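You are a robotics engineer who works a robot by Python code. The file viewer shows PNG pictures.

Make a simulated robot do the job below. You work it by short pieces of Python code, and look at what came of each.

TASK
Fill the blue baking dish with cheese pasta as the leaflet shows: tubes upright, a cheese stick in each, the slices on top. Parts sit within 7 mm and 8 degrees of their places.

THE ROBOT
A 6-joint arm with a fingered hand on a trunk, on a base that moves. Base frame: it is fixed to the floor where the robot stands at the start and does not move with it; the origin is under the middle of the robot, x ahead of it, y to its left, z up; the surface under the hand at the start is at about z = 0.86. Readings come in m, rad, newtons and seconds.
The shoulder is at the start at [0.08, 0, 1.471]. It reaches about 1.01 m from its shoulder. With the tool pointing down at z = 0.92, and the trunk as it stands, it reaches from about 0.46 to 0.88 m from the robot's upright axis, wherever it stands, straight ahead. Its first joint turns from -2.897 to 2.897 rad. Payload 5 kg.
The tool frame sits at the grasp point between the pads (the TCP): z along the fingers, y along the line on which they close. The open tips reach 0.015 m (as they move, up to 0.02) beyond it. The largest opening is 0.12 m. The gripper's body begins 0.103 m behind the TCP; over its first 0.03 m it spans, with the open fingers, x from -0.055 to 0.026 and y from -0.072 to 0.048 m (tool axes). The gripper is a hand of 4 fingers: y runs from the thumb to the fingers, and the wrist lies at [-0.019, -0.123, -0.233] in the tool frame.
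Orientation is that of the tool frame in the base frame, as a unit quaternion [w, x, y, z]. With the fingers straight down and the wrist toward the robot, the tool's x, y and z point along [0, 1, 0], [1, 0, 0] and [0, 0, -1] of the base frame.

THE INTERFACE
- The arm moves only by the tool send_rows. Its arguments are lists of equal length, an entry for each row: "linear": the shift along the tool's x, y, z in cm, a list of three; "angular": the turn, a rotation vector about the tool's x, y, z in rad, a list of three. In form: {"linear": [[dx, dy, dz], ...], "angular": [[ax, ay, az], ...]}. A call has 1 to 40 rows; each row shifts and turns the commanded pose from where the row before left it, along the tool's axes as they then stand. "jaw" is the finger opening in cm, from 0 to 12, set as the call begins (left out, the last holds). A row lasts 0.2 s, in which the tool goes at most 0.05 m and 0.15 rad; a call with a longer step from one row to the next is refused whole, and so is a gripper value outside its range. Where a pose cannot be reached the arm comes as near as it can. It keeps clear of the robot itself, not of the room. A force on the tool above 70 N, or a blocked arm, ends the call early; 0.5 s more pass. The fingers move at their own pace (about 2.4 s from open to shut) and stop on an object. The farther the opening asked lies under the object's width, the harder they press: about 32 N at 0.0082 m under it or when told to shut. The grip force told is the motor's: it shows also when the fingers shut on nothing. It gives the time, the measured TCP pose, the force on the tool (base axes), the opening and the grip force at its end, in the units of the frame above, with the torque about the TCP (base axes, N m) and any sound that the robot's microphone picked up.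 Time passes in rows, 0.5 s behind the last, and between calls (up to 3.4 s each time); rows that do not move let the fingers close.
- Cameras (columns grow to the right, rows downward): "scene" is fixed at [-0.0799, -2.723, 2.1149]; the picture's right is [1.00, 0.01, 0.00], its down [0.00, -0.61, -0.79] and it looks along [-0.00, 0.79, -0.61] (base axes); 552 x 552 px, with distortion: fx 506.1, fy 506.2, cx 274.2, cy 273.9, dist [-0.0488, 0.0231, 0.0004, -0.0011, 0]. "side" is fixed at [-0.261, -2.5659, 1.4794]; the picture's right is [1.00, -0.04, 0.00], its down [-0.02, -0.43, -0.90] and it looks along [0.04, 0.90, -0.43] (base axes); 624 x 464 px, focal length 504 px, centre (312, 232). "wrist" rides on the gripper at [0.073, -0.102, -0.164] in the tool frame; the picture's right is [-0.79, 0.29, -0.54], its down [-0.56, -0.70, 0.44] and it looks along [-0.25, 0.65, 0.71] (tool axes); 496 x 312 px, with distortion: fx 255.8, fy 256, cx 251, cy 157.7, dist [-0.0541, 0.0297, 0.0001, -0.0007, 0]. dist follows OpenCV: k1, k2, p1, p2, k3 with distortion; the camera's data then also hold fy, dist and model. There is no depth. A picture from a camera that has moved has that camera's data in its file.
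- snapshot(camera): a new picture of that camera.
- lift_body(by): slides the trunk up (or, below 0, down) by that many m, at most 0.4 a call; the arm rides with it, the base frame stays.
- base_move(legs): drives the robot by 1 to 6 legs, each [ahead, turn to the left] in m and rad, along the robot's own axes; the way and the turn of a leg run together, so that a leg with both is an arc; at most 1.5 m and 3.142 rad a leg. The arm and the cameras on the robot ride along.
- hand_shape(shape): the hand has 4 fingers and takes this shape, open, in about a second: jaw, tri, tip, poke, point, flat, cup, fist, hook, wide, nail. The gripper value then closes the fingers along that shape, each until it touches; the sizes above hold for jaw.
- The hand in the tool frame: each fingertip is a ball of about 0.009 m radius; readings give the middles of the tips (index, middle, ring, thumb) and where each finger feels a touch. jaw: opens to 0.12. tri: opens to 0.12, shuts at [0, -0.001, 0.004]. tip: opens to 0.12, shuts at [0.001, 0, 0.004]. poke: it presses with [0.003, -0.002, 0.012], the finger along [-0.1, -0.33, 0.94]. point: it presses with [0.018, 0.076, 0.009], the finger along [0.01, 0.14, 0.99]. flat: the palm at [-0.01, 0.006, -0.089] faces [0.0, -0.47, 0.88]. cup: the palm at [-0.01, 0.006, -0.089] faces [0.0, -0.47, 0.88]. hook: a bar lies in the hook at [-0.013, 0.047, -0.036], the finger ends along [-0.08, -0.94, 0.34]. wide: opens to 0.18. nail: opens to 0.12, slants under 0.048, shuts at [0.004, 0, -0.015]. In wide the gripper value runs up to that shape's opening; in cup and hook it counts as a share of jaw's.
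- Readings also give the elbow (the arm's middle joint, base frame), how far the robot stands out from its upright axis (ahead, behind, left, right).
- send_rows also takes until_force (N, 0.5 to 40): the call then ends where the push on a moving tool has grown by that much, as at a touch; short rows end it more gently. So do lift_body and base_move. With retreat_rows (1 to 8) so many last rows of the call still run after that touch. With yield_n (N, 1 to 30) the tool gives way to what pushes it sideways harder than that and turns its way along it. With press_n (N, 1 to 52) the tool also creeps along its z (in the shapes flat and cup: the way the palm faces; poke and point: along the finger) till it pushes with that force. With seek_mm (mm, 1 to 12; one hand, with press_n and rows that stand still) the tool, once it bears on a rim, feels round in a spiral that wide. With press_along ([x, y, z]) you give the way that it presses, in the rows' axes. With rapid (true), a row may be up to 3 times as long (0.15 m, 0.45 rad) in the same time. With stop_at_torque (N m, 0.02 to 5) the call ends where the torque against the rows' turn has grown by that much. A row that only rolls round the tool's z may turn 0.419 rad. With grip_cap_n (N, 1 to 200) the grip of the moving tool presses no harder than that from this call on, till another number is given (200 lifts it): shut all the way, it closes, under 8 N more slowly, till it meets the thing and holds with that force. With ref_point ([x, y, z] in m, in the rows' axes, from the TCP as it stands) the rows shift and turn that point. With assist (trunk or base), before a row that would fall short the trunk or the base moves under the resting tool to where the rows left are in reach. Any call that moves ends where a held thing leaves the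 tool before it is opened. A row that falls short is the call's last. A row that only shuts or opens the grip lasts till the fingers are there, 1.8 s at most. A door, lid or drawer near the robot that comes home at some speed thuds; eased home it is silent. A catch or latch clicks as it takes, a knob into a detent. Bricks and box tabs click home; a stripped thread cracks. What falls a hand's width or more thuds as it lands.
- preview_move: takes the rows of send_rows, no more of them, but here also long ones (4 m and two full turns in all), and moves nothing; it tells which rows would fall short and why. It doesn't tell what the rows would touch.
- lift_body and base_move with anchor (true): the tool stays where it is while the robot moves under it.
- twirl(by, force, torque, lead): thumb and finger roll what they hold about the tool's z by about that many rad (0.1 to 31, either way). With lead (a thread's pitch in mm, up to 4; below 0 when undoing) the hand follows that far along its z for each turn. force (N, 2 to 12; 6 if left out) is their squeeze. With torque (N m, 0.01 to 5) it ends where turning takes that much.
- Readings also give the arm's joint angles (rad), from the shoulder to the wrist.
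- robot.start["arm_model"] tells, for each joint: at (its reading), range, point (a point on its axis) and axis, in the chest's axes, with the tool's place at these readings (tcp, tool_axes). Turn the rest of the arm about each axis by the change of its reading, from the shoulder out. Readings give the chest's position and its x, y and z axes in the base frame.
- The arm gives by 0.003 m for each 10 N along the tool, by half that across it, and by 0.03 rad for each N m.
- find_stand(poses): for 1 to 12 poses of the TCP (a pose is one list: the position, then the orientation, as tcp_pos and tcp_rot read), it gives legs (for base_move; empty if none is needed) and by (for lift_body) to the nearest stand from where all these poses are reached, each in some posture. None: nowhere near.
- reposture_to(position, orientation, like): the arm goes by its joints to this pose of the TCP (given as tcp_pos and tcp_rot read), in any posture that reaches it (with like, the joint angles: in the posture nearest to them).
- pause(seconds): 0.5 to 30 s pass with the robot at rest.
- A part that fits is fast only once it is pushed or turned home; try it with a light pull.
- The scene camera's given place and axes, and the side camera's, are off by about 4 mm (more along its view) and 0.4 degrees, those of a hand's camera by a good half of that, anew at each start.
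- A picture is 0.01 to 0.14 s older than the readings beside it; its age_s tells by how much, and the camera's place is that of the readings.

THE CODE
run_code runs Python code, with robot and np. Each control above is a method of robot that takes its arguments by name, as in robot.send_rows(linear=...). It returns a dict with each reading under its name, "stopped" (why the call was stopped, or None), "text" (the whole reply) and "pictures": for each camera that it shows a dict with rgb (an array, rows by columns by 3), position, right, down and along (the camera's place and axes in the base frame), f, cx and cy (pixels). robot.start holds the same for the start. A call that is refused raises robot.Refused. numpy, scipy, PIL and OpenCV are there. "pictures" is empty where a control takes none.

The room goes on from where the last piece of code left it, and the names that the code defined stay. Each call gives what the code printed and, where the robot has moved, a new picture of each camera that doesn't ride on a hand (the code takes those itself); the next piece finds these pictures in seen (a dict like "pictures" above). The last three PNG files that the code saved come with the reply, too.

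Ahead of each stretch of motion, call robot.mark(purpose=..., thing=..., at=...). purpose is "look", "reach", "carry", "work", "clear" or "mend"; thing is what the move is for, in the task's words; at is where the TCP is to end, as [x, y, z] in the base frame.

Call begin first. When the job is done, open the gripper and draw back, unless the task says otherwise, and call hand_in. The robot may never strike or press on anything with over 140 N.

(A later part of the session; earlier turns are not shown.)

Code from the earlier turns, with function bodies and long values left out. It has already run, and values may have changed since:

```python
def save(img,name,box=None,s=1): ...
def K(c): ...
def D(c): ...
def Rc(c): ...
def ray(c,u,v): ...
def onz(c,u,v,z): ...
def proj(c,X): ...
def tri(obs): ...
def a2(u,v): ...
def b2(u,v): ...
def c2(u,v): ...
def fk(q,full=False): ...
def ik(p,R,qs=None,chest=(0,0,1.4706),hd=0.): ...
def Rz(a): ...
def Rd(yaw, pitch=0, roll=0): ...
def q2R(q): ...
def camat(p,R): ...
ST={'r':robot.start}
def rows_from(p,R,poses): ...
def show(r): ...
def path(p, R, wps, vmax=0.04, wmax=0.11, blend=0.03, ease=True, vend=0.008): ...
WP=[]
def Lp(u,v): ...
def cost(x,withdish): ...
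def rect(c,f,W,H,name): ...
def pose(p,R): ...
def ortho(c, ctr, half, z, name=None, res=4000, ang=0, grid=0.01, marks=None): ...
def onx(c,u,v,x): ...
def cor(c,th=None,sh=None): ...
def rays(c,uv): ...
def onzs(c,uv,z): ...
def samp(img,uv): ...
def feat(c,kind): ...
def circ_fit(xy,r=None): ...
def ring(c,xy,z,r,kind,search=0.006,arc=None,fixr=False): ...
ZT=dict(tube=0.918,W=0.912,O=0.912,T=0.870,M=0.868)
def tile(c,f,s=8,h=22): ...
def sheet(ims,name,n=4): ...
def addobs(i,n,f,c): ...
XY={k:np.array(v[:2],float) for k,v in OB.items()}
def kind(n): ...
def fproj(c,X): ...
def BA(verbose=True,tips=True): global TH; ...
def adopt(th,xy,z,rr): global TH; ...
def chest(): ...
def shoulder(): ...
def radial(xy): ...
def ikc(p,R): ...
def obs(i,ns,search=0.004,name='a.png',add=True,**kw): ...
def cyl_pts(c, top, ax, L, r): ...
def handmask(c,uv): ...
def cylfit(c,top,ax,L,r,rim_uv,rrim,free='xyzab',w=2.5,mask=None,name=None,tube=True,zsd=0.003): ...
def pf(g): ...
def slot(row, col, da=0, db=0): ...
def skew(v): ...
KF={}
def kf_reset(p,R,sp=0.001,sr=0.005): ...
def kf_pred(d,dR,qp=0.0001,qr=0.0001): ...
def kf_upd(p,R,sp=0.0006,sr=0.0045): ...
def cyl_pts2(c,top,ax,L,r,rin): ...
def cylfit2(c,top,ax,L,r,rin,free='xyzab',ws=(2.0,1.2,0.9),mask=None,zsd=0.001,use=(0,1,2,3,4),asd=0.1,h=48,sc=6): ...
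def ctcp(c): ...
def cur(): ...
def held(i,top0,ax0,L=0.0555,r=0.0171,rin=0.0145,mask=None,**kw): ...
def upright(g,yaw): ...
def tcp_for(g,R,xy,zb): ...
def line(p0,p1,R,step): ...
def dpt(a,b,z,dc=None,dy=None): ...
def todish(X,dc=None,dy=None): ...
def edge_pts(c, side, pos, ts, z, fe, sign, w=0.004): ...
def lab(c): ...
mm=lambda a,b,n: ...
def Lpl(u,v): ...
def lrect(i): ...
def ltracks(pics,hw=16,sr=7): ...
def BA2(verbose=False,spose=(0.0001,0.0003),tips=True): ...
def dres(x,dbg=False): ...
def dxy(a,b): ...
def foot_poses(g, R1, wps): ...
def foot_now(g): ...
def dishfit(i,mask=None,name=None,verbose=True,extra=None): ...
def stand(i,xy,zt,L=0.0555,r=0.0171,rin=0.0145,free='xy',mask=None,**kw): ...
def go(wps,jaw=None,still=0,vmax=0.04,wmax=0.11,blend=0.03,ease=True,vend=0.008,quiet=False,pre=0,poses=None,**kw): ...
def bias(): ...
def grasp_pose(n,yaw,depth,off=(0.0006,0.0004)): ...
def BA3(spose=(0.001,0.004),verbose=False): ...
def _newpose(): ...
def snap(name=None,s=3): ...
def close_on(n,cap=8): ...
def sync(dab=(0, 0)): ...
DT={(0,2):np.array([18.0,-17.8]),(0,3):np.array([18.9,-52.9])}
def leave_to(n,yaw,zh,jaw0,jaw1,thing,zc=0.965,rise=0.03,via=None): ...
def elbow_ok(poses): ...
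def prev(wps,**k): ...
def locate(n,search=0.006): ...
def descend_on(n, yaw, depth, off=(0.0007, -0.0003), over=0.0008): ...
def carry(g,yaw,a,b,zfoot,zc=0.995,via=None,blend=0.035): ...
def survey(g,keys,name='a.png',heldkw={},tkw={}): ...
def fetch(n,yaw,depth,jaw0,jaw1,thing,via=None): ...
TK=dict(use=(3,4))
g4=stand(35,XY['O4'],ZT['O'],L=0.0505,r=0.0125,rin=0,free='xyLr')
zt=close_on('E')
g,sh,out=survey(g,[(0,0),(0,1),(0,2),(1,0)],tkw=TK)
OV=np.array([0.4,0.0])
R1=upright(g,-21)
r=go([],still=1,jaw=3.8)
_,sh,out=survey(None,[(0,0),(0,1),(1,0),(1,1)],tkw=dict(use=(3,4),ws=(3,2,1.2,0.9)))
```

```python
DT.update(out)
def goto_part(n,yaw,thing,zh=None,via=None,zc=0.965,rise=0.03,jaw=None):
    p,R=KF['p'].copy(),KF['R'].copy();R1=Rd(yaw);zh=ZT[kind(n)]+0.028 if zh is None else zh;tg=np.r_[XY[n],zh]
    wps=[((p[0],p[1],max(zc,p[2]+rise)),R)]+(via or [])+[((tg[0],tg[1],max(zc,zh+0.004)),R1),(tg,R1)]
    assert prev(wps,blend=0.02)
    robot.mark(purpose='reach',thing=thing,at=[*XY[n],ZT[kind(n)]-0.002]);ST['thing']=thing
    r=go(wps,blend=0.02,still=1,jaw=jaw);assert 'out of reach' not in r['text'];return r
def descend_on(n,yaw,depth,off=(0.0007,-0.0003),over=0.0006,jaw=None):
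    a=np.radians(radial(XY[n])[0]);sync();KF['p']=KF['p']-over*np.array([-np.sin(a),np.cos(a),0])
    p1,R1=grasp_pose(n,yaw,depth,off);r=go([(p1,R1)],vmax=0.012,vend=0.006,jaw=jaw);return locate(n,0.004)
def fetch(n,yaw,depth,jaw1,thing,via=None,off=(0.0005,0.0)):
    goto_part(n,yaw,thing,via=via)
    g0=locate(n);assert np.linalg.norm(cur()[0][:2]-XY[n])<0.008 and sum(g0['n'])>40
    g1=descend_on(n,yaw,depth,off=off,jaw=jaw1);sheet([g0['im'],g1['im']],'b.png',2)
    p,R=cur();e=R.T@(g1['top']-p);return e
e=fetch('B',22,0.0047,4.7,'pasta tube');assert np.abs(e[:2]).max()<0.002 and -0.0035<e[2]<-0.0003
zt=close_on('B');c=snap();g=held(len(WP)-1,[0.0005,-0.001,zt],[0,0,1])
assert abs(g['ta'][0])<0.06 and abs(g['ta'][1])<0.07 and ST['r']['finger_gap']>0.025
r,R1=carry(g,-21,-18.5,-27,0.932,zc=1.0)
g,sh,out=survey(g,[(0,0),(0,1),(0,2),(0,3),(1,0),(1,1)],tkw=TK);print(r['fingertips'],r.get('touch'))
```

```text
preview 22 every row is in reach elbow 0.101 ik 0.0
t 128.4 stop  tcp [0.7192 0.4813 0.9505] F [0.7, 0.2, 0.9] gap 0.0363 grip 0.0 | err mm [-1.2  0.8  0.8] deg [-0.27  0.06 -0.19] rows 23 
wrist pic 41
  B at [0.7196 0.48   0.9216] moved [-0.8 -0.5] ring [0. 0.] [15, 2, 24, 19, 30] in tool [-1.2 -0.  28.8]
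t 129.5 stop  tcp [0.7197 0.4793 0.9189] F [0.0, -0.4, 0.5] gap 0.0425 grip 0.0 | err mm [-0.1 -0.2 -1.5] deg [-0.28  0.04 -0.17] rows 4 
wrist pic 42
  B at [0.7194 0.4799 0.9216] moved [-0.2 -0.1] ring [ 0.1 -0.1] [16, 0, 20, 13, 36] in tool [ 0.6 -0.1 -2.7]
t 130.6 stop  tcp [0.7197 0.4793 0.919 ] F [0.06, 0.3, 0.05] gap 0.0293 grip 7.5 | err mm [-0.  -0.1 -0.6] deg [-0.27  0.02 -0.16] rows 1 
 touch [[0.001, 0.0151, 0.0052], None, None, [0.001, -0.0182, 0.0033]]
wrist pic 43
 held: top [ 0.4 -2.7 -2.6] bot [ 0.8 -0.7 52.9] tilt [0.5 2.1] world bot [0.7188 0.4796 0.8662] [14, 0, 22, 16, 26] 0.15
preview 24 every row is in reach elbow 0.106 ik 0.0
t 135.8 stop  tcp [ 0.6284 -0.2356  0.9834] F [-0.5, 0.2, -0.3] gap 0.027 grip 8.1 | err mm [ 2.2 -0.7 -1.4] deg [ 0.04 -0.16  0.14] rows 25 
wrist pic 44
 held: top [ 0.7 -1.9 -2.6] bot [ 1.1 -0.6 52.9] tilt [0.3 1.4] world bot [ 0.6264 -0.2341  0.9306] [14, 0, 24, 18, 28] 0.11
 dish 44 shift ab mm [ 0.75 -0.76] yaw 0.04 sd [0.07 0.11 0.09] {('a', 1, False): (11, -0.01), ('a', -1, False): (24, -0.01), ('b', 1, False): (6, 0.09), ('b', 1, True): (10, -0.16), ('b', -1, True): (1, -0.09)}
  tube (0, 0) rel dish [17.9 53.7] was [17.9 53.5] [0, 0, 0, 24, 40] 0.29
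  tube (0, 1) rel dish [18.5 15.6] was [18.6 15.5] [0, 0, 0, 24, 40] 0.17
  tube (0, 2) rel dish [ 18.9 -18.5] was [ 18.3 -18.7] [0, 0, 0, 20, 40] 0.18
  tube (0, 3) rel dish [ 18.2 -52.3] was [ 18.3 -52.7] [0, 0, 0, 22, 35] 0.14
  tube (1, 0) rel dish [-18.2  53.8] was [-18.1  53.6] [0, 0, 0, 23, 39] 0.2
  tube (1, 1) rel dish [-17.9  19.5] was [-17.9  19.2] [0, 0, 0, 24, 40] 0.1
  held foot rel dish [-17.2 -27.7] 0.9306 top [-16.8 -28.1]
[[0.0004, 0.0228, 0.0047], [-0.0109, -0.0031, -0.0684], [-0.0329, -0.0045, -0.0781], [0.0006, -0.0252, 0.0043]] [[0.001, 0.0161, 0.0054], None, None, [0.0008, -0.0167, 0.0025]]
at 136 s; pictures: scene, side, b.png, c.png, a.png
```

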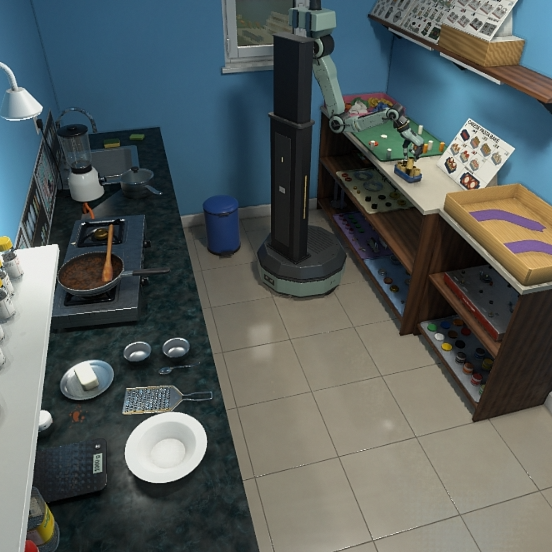

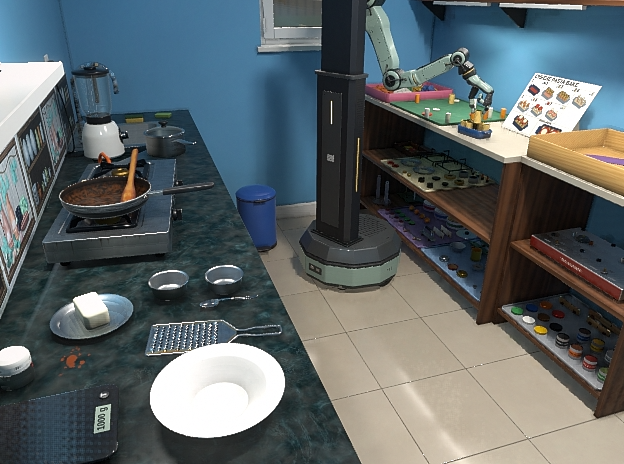

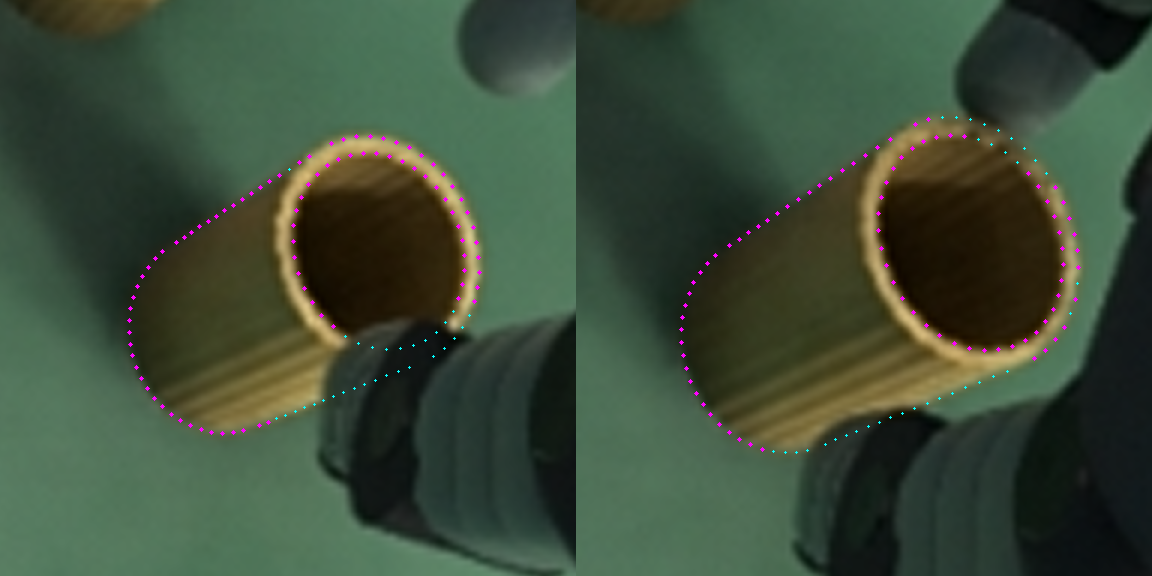

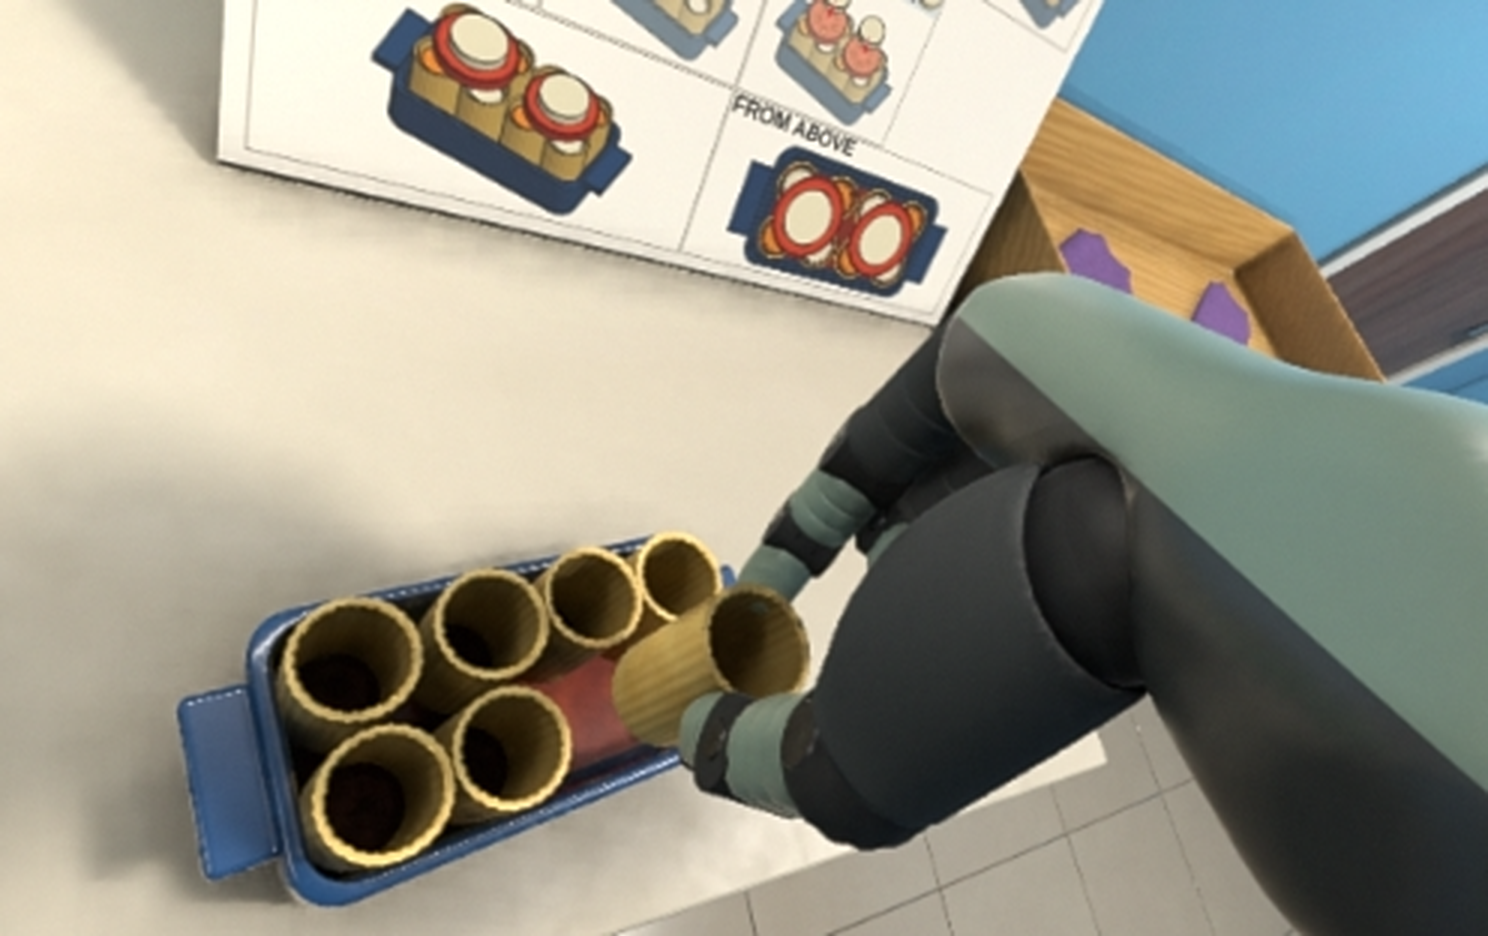

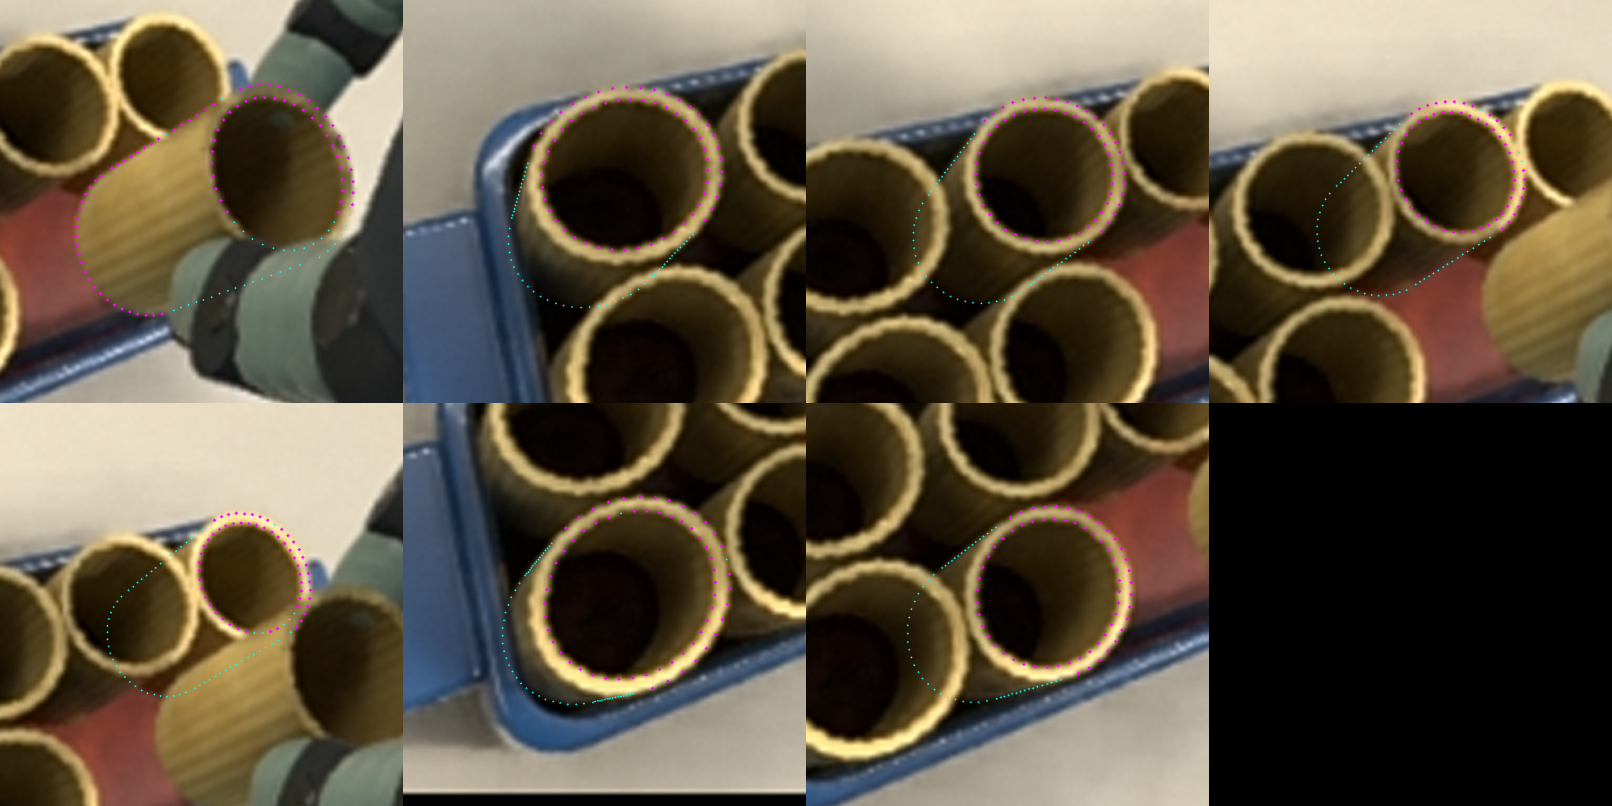

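```python
DT.update(out)
sync(sh-OV);R1=upright(g,-21)
r=go(None,poses=foot_poses(g,R1,[(-18.4,-27.7,0.919,0.005),(-17,-27.5,0.905,0.005),(-17,-27,0.897,0.005),(-18.2,-16.8,0.887,0.005),(-18.2,-16.6,0.880,0.003)]),until_force=1.5)
print(r['stopped'],foot_now(g))
g2,sh,out=survey(g,[(0,1),(0,2),(1,1)],tkw=TK)
ab=1000*todish(g2['top'])[0]-sh
assert not r['stopped'] and abs(ab[0]+18)<2 and abs(ab[1]+16.3)<2
robot.mark(purpose='clear',thing='pasta tube',at=(KF['p']+[0,0,0.03]).tolist())
r=go([],still=1,jaw=3.8);print(r.get('touch'));DT[(1,2)]=ab
_,sh,out=survey(None,[(0,1),(0,2),(1,1),(1,2)],tkw=dict(use=(3,4),ws=(3,2,1.2,0.9)))
```

```text
t 138.9 stop  tcp [ 0.6217 -0.2258  0.934 ] F [0.4, 0.1, 0.6] gap 0.027 grip 7.4 | err mm [ 0.4 -0.3  1.1] deg [-0.01  0.07  0.19] rows 14 
None [-18.0157 -17.0464   0.8811]
wrist pic 45
 held: top [ 0.8 -1.9 -2.8] bot [ 0.3 -1.3 52.7] tilt [-0.5  0.5] world bot [ 0.6192 -0.2248  0.8814] [13, 0, 6, 19, 29] 0.25
 dish 45 shift ab mm [ 0.48 -0.88] yaw 0.11 sd [0.11 0.18 0.13] {('a', 1, False): (7, -0.01), ('a', -1, False): (15, -0.01), ('b', 1, True): (10, -0.01)}
  tube (0, 1) rel dish [18.4 15.6] was [18.5 15.6] [0, 0, 0, 23, 40] 0.22
  tube (0, 2) rel dish [ 19.1 -18.5] was [ 18.9 -18.5] [0, 0, 0, 17, 39] 0.19
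  tube (1, 1) rel dish [-17.7  19.5] was [-17.9  19.5] [0, 0, 0, 19, 40] 0.18
  held foot rel dish [-19.6 -16.1] 0.8814 top [-18.3 -16.2]
t 140.3 stop  tcp [ 0.6216 -0.2258  0.9343] F [-0.23, 0.14, 0.25] gap 0.0364 grip 0.0 | err mm [ 0.1 -0.2  0.8] deg [-0.01  0.05  0.19] rows 1 
None
wrist pic 46
 dish 46 shift ab mm [ 0.48 -0.92] yaw 0.17 sd [0.12 0.18 0.15] {('a', 1, False): (6, 0.07), ('a', -1, False): (15, 0.04), ('b', 1, True): (10, 0.01)}
  tube (0, 1) rel dish [18.4 15.5] was [18.5 15.6] [0, 0, 0, 23, 40] 0.2
  tube (0, 2) rel dish [ 19.  -18.5] was [ 18.9 -18.5] [0, 0, 0, 21, 40] 0.22
  tube (1, 1) rel dish [-17.8  19.5] was [-17.9  19.5] [0, 0, 0, 17, 40] 0.19
  tube (1, 2) rel dish [-17.4 -15. ] was [-18.3 -16.2] [0, 0, 0, 21, 37] 0.3
at 140 s; pictures: scene, side, c.png, a.png
```

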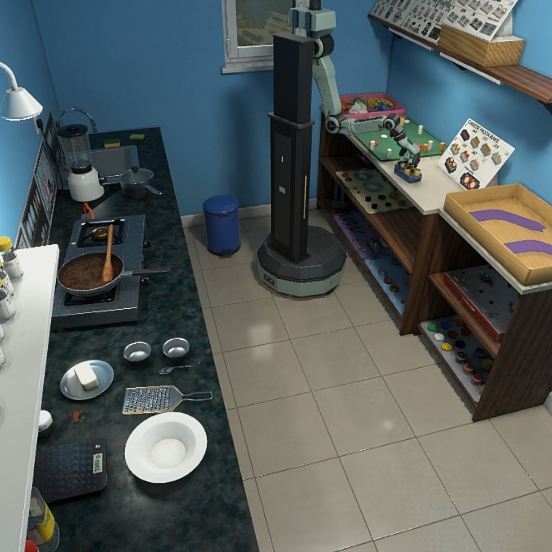

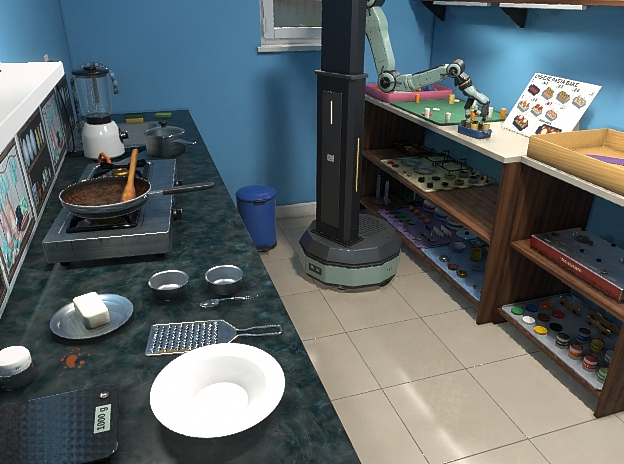

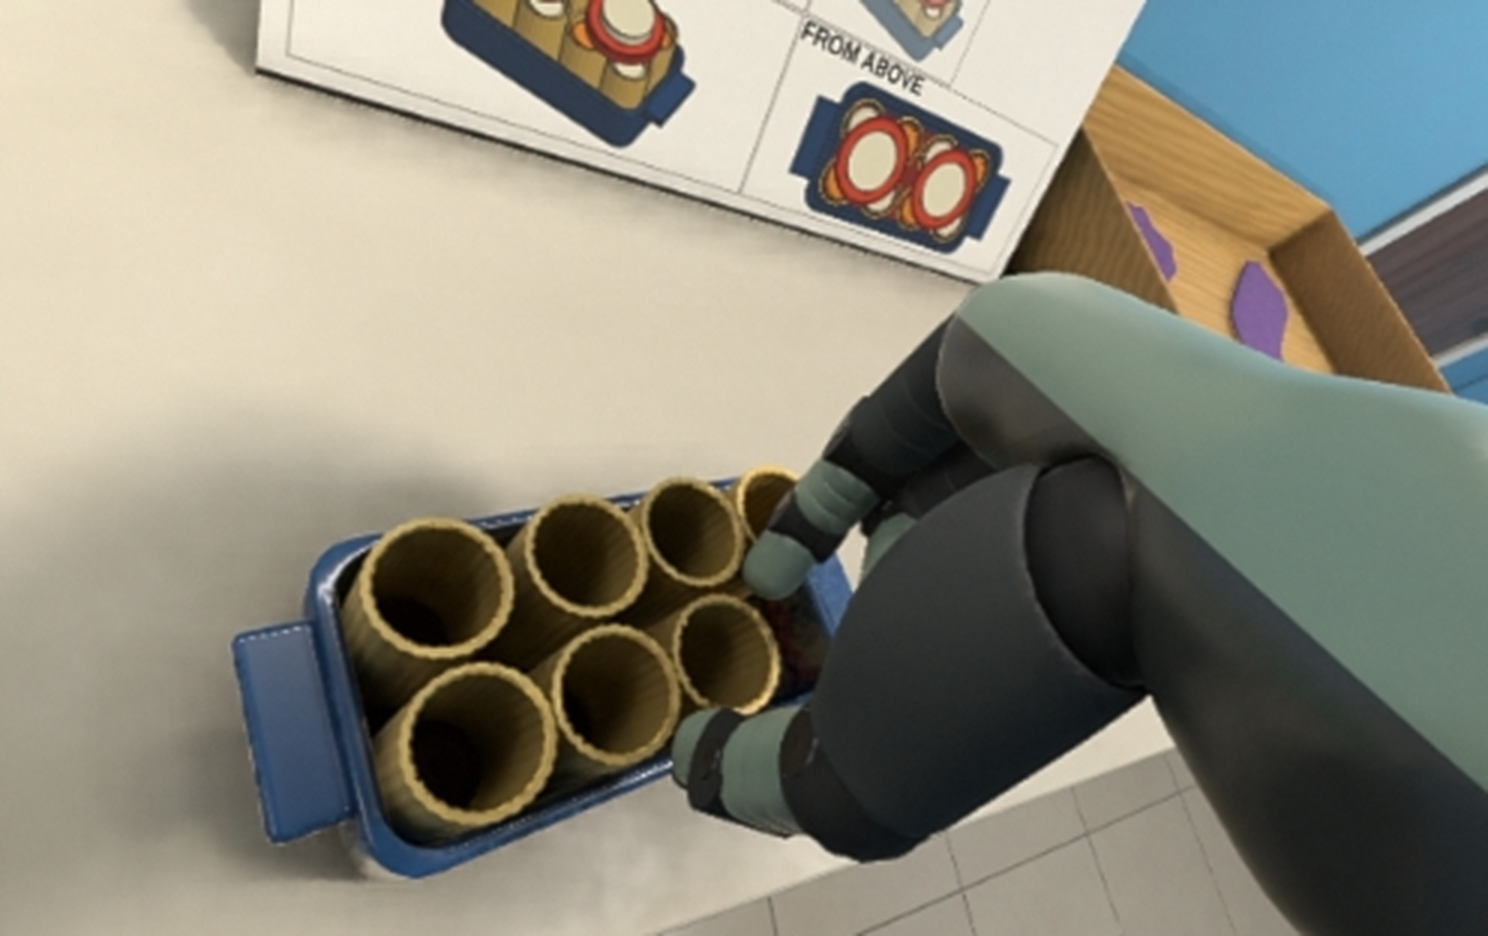

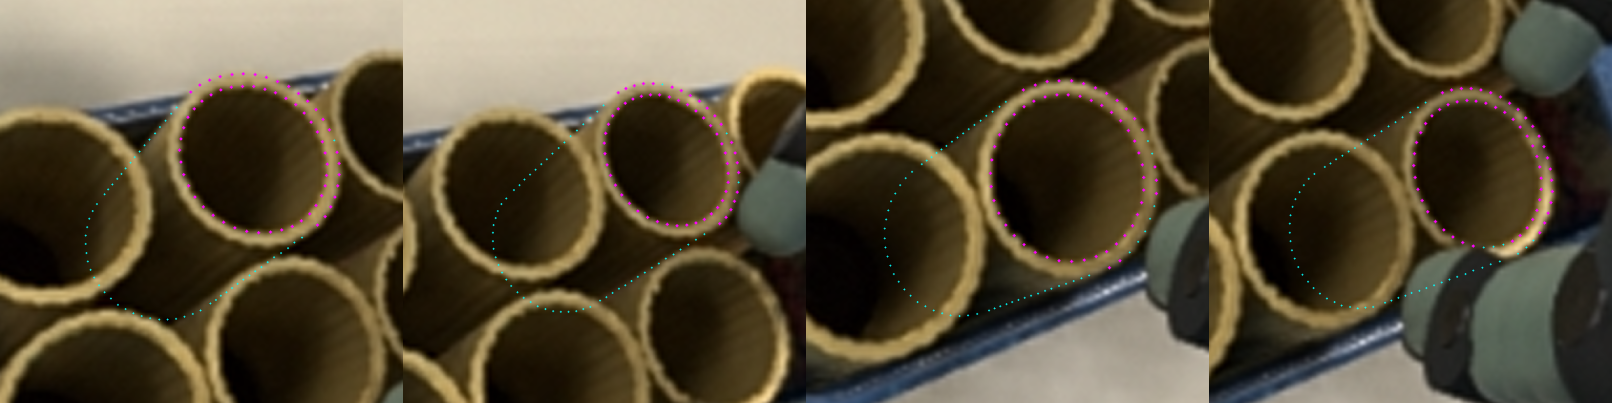

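```python
DT.update(out)
e=fetch('A',29,0.0047,4.7,'pasta tube');assert np.abs(e[:2]).max()<0.002 and -0.0035<e[2]<-0.0003
zt=close_on('A');c=snap();g=held(len(WP)-1,[0.0005,-0.001,zt],[0,0,1])
assert abs(g['ta'][0])<0.06 and abs(g['ta'][1])<0.07 and ST['r']['finger_gap']>0.025
r,R1=carry(g,-20,-20.5,-53.5,0.932,zc=1.0)
g,sh,out=survey(g,[(0,1),(0,2),(0,3),(1,0),(1,1),(1,2)],tkw=TK);print(r['fingertips'],r.get('touch'))
```

```text
preview 24 every row is in reach elbow 0.103 ik 0.0
t 145.5 stop  tcp [0.7419 0.5496 0.9507] F [0.4, -0.4, -0.1] gap 0.0361 grip 0.1 | err mm [-2.1  0.3  1.1] deg [ 0.09 -0.    0.3 ] rows 25 
wrist pic 47
  A at [0.7435 0.5486 0.9216] moved [-0.4 -0.7] ring [-0.  -0.4] [15, 2, 24, 20, 31] in tool [-1.7  1.  29.1]
t 146.6 stop  tcp [0.7441 0.5493 0.9184] F [0.9, 0.8, 0.2] gap 0.0425 grip 0.0 | err mm [ 0.3  1.1 -2. ] deg [0.14 0.09 0.41] rows 4 
wrist pic 48
  A at [0.743  0.5491 0.9216] moved [-0.5  0.4] ring [-0.1 -0.2] [15, 0, 19, 11, 37] in tool [ 0.4 -1.  -3.2]
t 148.1 stop  tcp [0.744  0.5491 0.9185] F [0.16, 0.0, 0.0] gap 0.0283 grip 8.1 | err mm [ 0.1  0.3 -0.8] deg [0.15 0.06 0.39] rows 1 
 touch [[0.0008, 0.015, 0.0049], None, None, [-0.0011, -0.0176, 0.0032]]
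wrist pic 49
 held: top [ 0.7 -2.9 -3.1] bot [ 0.9 -1.3 52.4] tilt [0.2 1.7] world bot [0.7424 0.5494 0.8661] [16, 0, 24, 17, 27] 0.19
preview 27 every row is in reach elbow 0.104 ik 0.0
t 153.9 stop  tcp [ 0.6351 -0.2606  0.985 ] F [-0.4, -0.2, -0.1] gap 0.0291 grip 8.0 | err mm [-0.6 -0.4  0.7] deg [-0.05  0.04  0.25] rows 28 
wrist pic 50
 held: top [ 1.1 -1.6 -3.1] bot [ 1.6 -2.  52.4] tilt [ 0.4 -0.4] world bot [ 0.6322 -0.2582  0.9326] [16, 0, 23, 19, 28] 0.11
 dish 50 shift ab mm [ 0.34 -0.83] yaw 0.05 sd [0.07 0.11 0.09] {('a', 1, False): (7, -0.08), ('a', -1, False): (29, -0.01), ('b', 1, False): (6, 0.1), ('b', 1, True): (10, -0.09), ('b', -1, True): (3, -0.3)}
  tube (0, 1) rel dish [18.4 15.9] was [18.4 15.5] [0, 0, 0, 23, 39] 0.22
  tube (0, 2) rel dish [ 19.  -18.2] was [ 19.  -18.5] [0, 0, 0, 22, 40] 0.11
  tube (0, 3) rel dish [ 18.6 -52.2] was [ 18.2 -52.3] [0, 0, 0, 22, 40] 0.15
  tube (1, 0) rel dish [-18.3  54.1] was [-18.2  53.8] [0, 0, 0, 24, 39] 0.19
  tube (1, 1) rel dish [-17.7  19.7] was [-17.8  19.5] [0, 0, 0, 23, 40] 0.19
  tube (1, 2) rel dish [-17.3 -14.3] was [-17.4 -15. ] [0, 0, 0, 24, 40] 0.19
  held foot rel dish [-21.7 -51.9] 0.9326 top [-20.4 -53.4]
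[[0.0013, 0.022, 0.0062], [-0.0115, -0.0022, -0.0701], [-0.0329, -0.0046, -0.0777], [0.0011, -0.0253, 0.0028]] [[0.001, 0.0161, 0.0048], None, None, [-0.0007, -0.0169, 0.0029]]
at 154 s; pictures: scene, side, b.png, c.png, a.png
```

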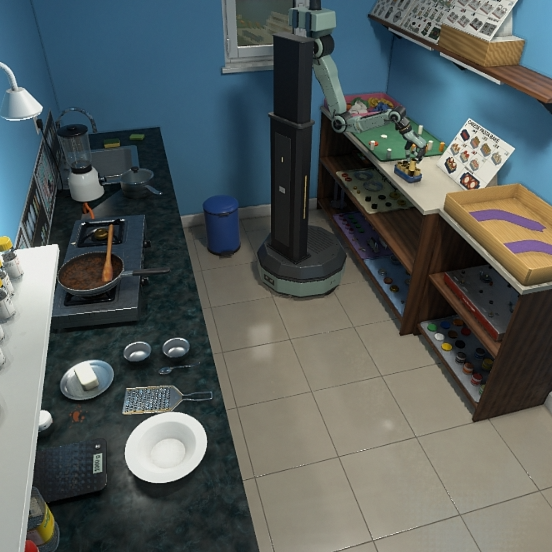

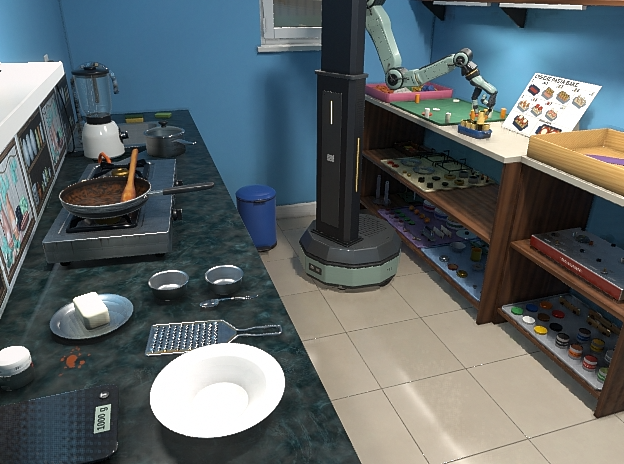

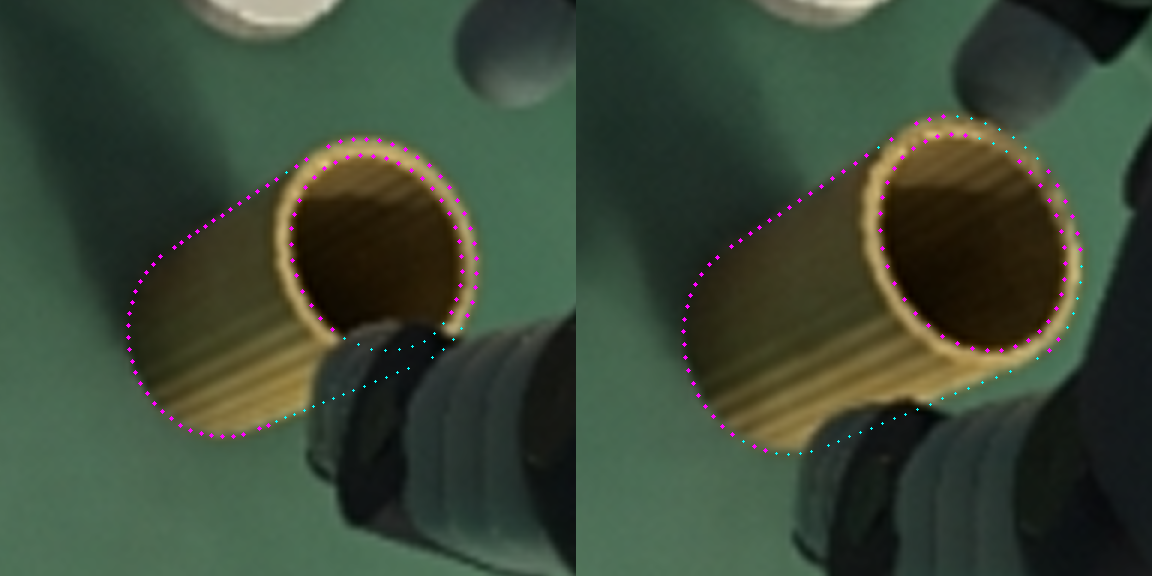

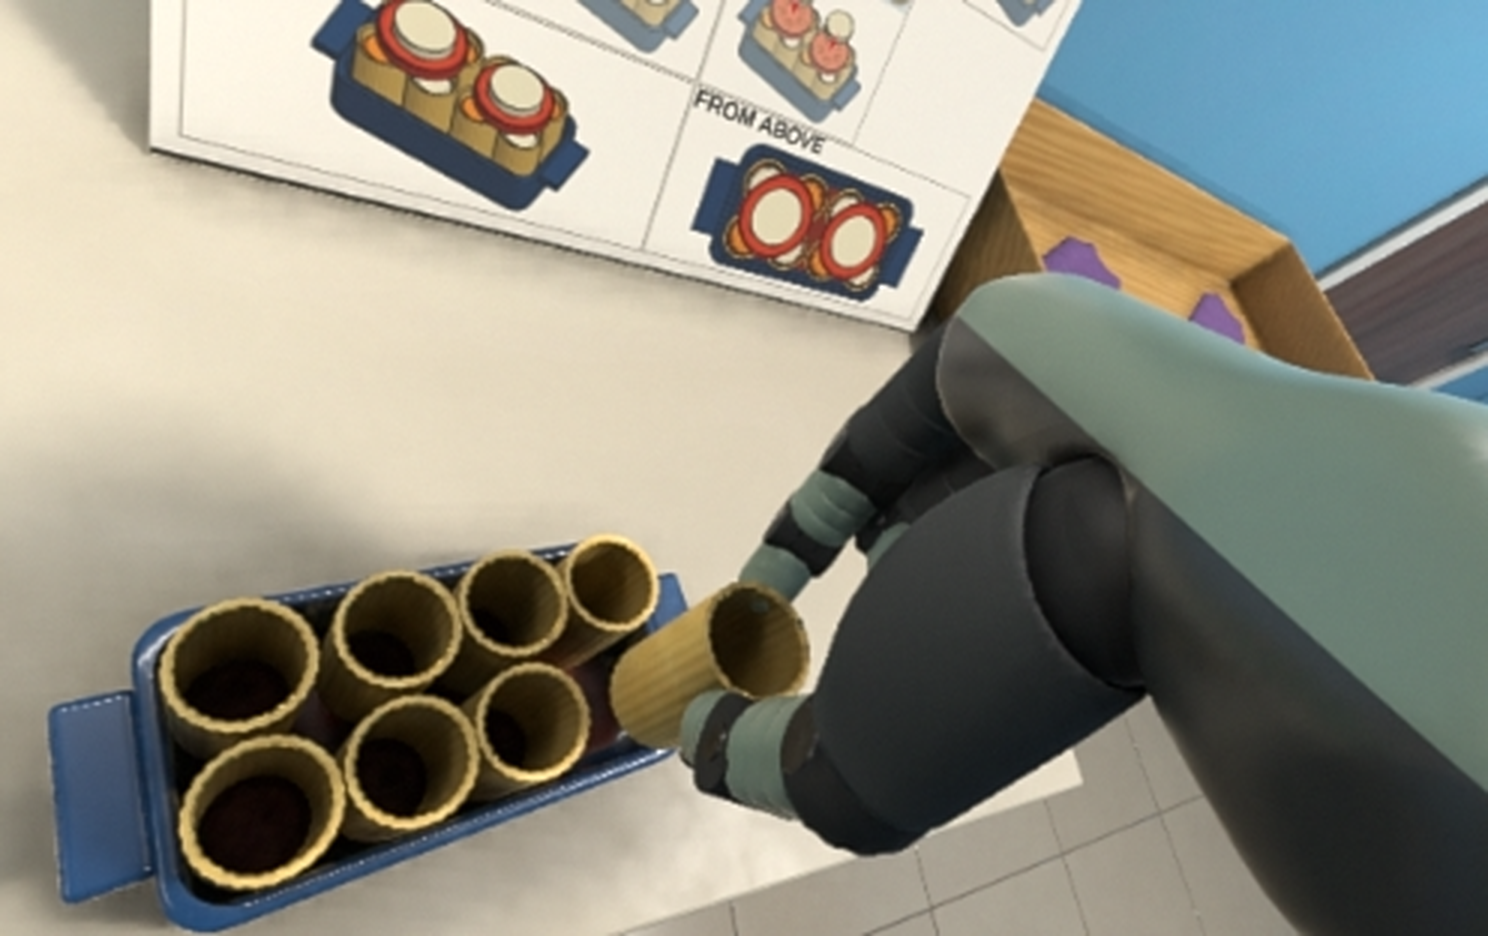

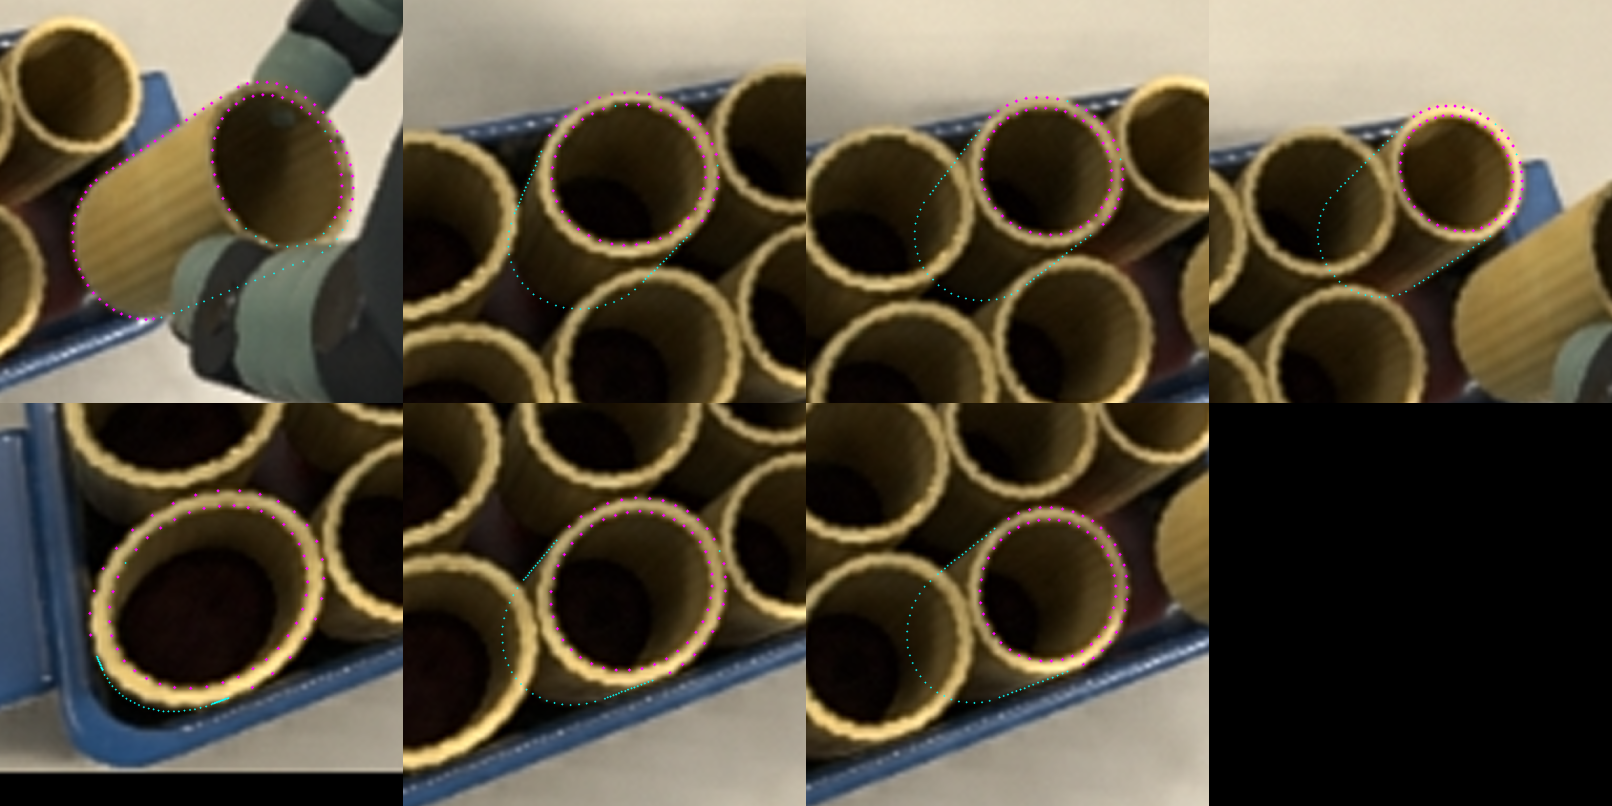

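```python
DT.update(out)
sync(sh-OV);R1=upright(g,-21)
r=go(None,poses=foot_poses(g,R1,[(-20.8,-52.6,0.926,0.003),(-20.3,-52.6,0.919,0.005),(-17.1,-51,0.906,0.005),(-17.1,-51,0.897,0.004),(-18.3,-52.8,0.884,0.005),(-18.3,-52.8,0.872,0.003),(-18.3,-52.8,0.866,0.001)]),until_force=1.5)
print(r['stopped'],foot_now(g),r.get('touch'))
g2,sh,out=survey(g,[(0,2),(0,3),(1,2)],tkw=TK)
```

```text
t 159.5 stop stopped in row 25: the force on the tool tcp [ 0.6377 -0.2599  0.9204] F [1.5, 0.4, 0.6] gap 0.0291 grip 7.6 | err mm [ 1.6 -1.2  1.9] deg [0.17 0.1  0.41] rows 26 
stopped in row 25: the force on the tool changed by as much as was asked; the commanded pose now lies on the row's line, as far along as the tool got [-17.3953 -54.412    0.8679] [[0.001, 0.016, 0.0055], None, None, [0.0, -0.0173, 0.0026]]
wrist pic 51
 held: top [ 0.9 -1.5 -3.1] bot [ 0.8 -2.9 52.4] tilt [-0.1 -1.5] world bot [ 0.6354 -0.2584  0.868 ] [11, 0, 5, 19, 26] 0.13
 dish 51 shift ab mm [ 0.19 -0.68] yaw 0.32 sd [0.12 0.16 0.21] {('a', 1, False): (4, -0.17), ('a', -1, False): (16, -0.04), ('b', 1, False): (6, 0.04)}
  tube (0, 2) rel dish [ 18.8 -18. ] was [ 19.  -18.2] [0, 0, 0, 22, 40] 0.21
  tube (0, 3) rel dish [ 18.7 -51.8] was [ 18.6 -52.2] [0, 0, 0, 15, 37] 0.21
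  tube (1, 2) rel dish [-17.2 -14.1] was [-17.3 -14.3] [0, 0, 0, 18, 37] 0.21
  held foot rel dish [-18.8 -53.6] 0.868 top [-17.6 -54.2]
at 159 s; pictures: scene, side, c.png, a.png
```

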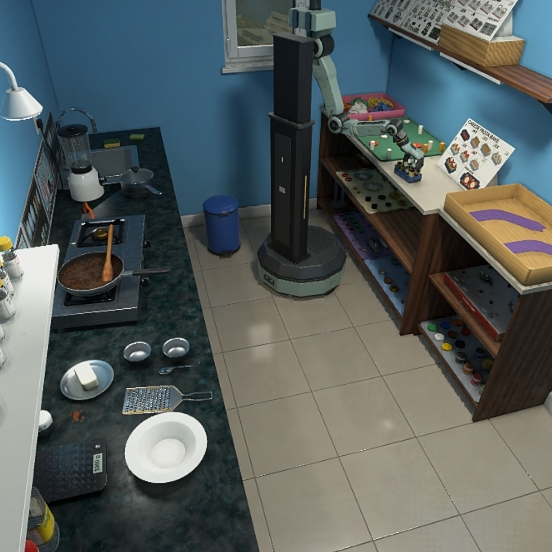

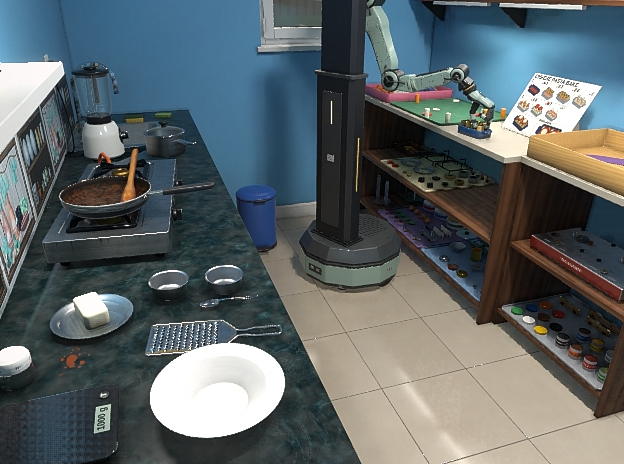

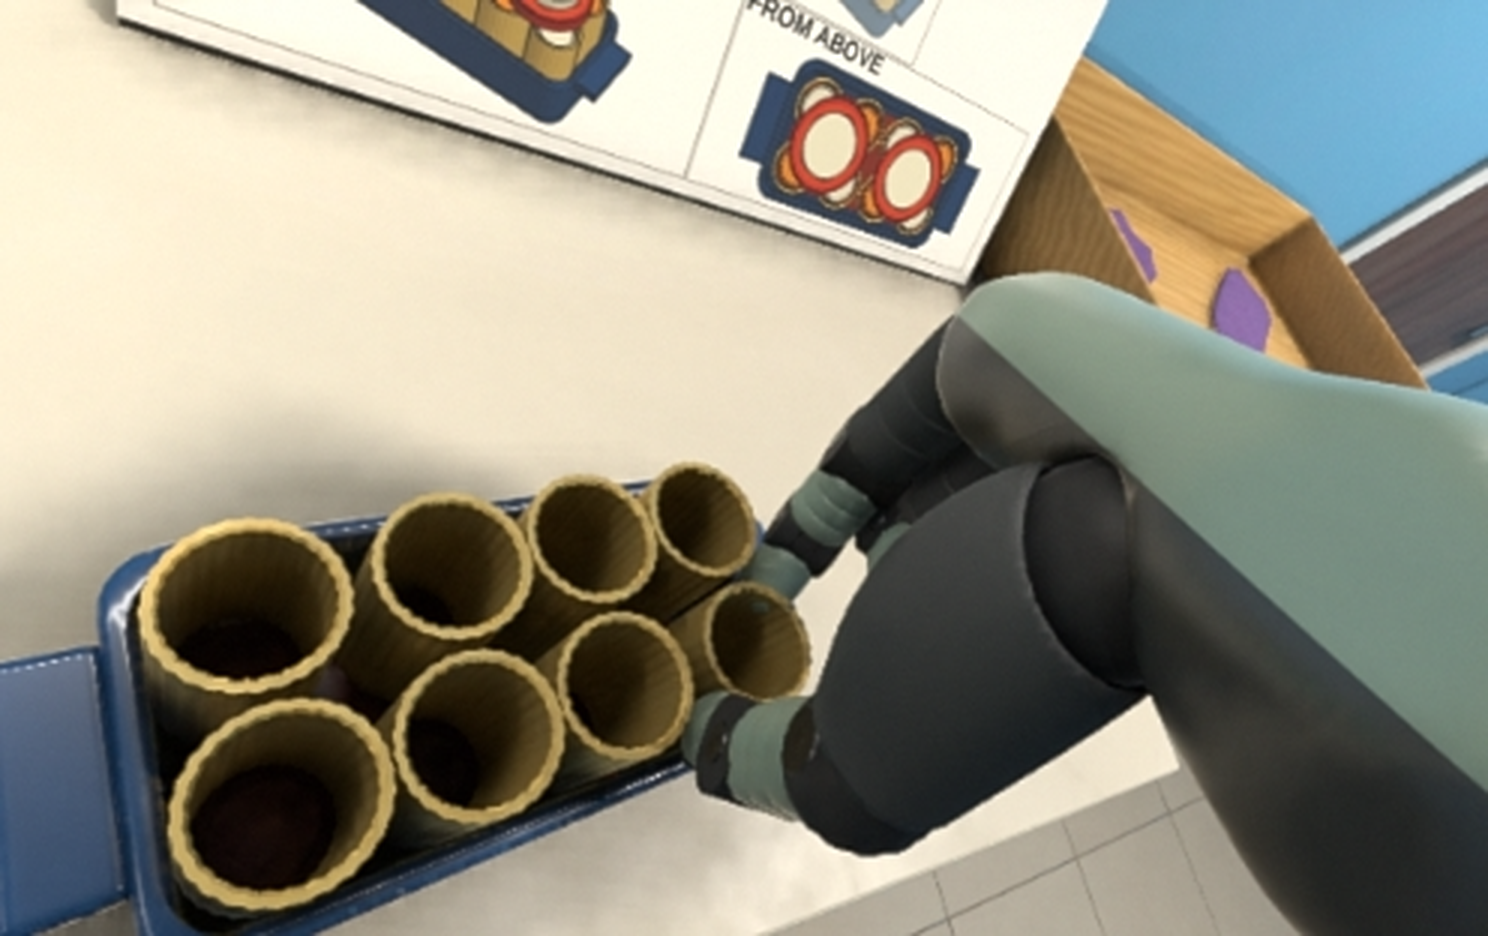

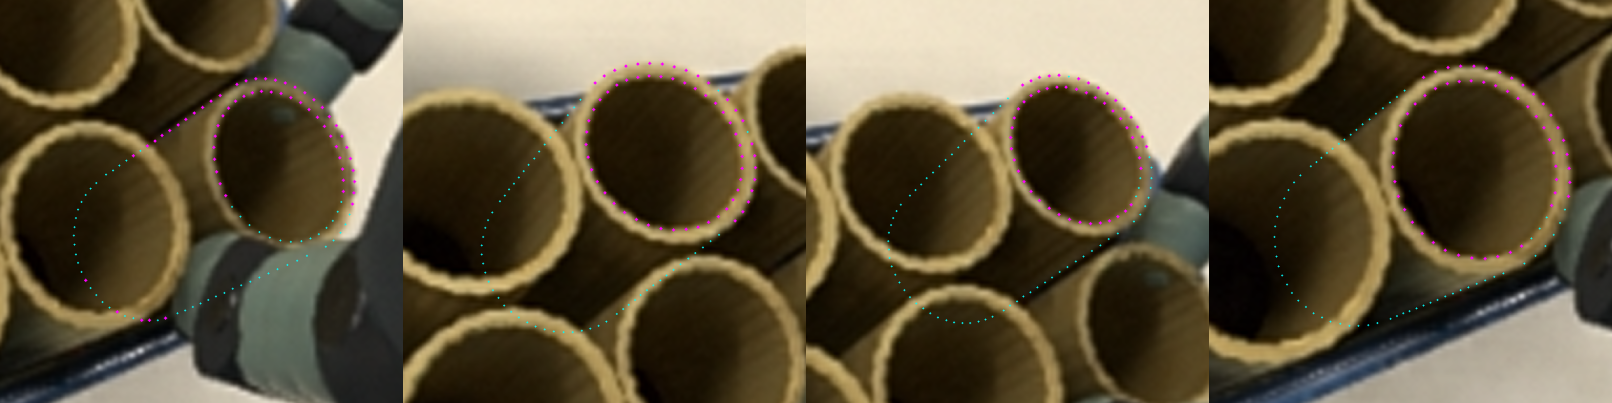

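```python
DT[(1,3)]=np.array([-18.2,-53.8])
robot.mark(purpose='clear',thing='pasta tube',at=(KF['p']+[0,0,0.04]).tolist())
p,R=KF['p'].copy(),KF['R'].copy()
r=go([(p+[0,0,0.04],Rd(-20))],pre=1,jaw=3.9,vmax=0.02,still=1)
ALL=[(a,b) for a in(0,1) for b in range(4)]
_,sh,out=survey(None,ALL,tkw=dict(use=(3,4),ws=(3,2,1.2,0.9)))
for yaw in(-20,-35,-50): print(yaw,[elbow_ok([((*XY[n],0.915),Rd(yaw))]) for n in('W3','W4')])
```

```text
t 161.7 stop  tcp [ 0.6384 -0.2587  0.9599] F [0.4, -0.4, -0.4] gap 0.0394 grip 0.0 | err mm [ 0.6  1.1 -0.6] deg [-0.11 -0.26  0.33] rows 6 
wrist pic 52
 dish 52 shift ab mm [ 0.96 -0.91] yaw 0.07 sd [0.07 0.11 0.11] {('a', 1, False): (8, -0.01), ('a', -1, False): (20, -0.01), ('b', 1, False): (6, -0.02), ('b', -1, True): (10, 0.04)}
  tube (0, 0) rel dish [17.9 53.9] was [17.9 53.7] [0, 0, 0, 23, 40] 0.22
  tube (0, 1) rel dish [18.4 15.8] was [18.4 15.9] [0, 0, 0, 24, 40] 0.2
  tube (0, 2) rel dish [ 18.9 -18.3] was [ 19.  -18.2] [0, 0, 0, 23, 40] 0.19
  tube (0, 3) rel dish [ 18.7 -52.3] was [ 18.6 -52.2] [0, 0, 0, 20, 40] 0.2
  tube (1, 0) rel dish [-18.2  54. ] was [-18.3  54.1] [0, 0, 0, 24, 38] 0.25
  tube (1, 1) rel dish [-17.8  19.7] was [-17.7  19.7] [0, 0, 0, 23, 40] 0.2
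  tube (1, 2) rel dish [-17.4 -14.5] was [-17.3 -14.3] [0, 0, 0, 24, 40] 0.2
  tube (1, 3) rel dish [-17.9 -54.3] was [-18.2 -53.8] [0, 0, 0, 18, 30] 0.19
-20 [(np.float64(0.060736382704570255), np.float64(1.3293277245092137e-08)), (np.float64(-0.014867003249826899), np.float64(6.070236457189487e-13))]
-35 [(np.float64(0.06549081966408857), np.float64(2.820702988126094e-13)), (np.float64(0.00339249015015481), np.float64(1.872942938311146e-11))]
-50 [(np.float64(0.0799423365302794), np.float64(7.335205448326949e-11)), (np.float64(0.030956202483951402), np.float64(3.65600750053835e-09))]
at 162 s; pictures: scene, side, c.png, a.png
```

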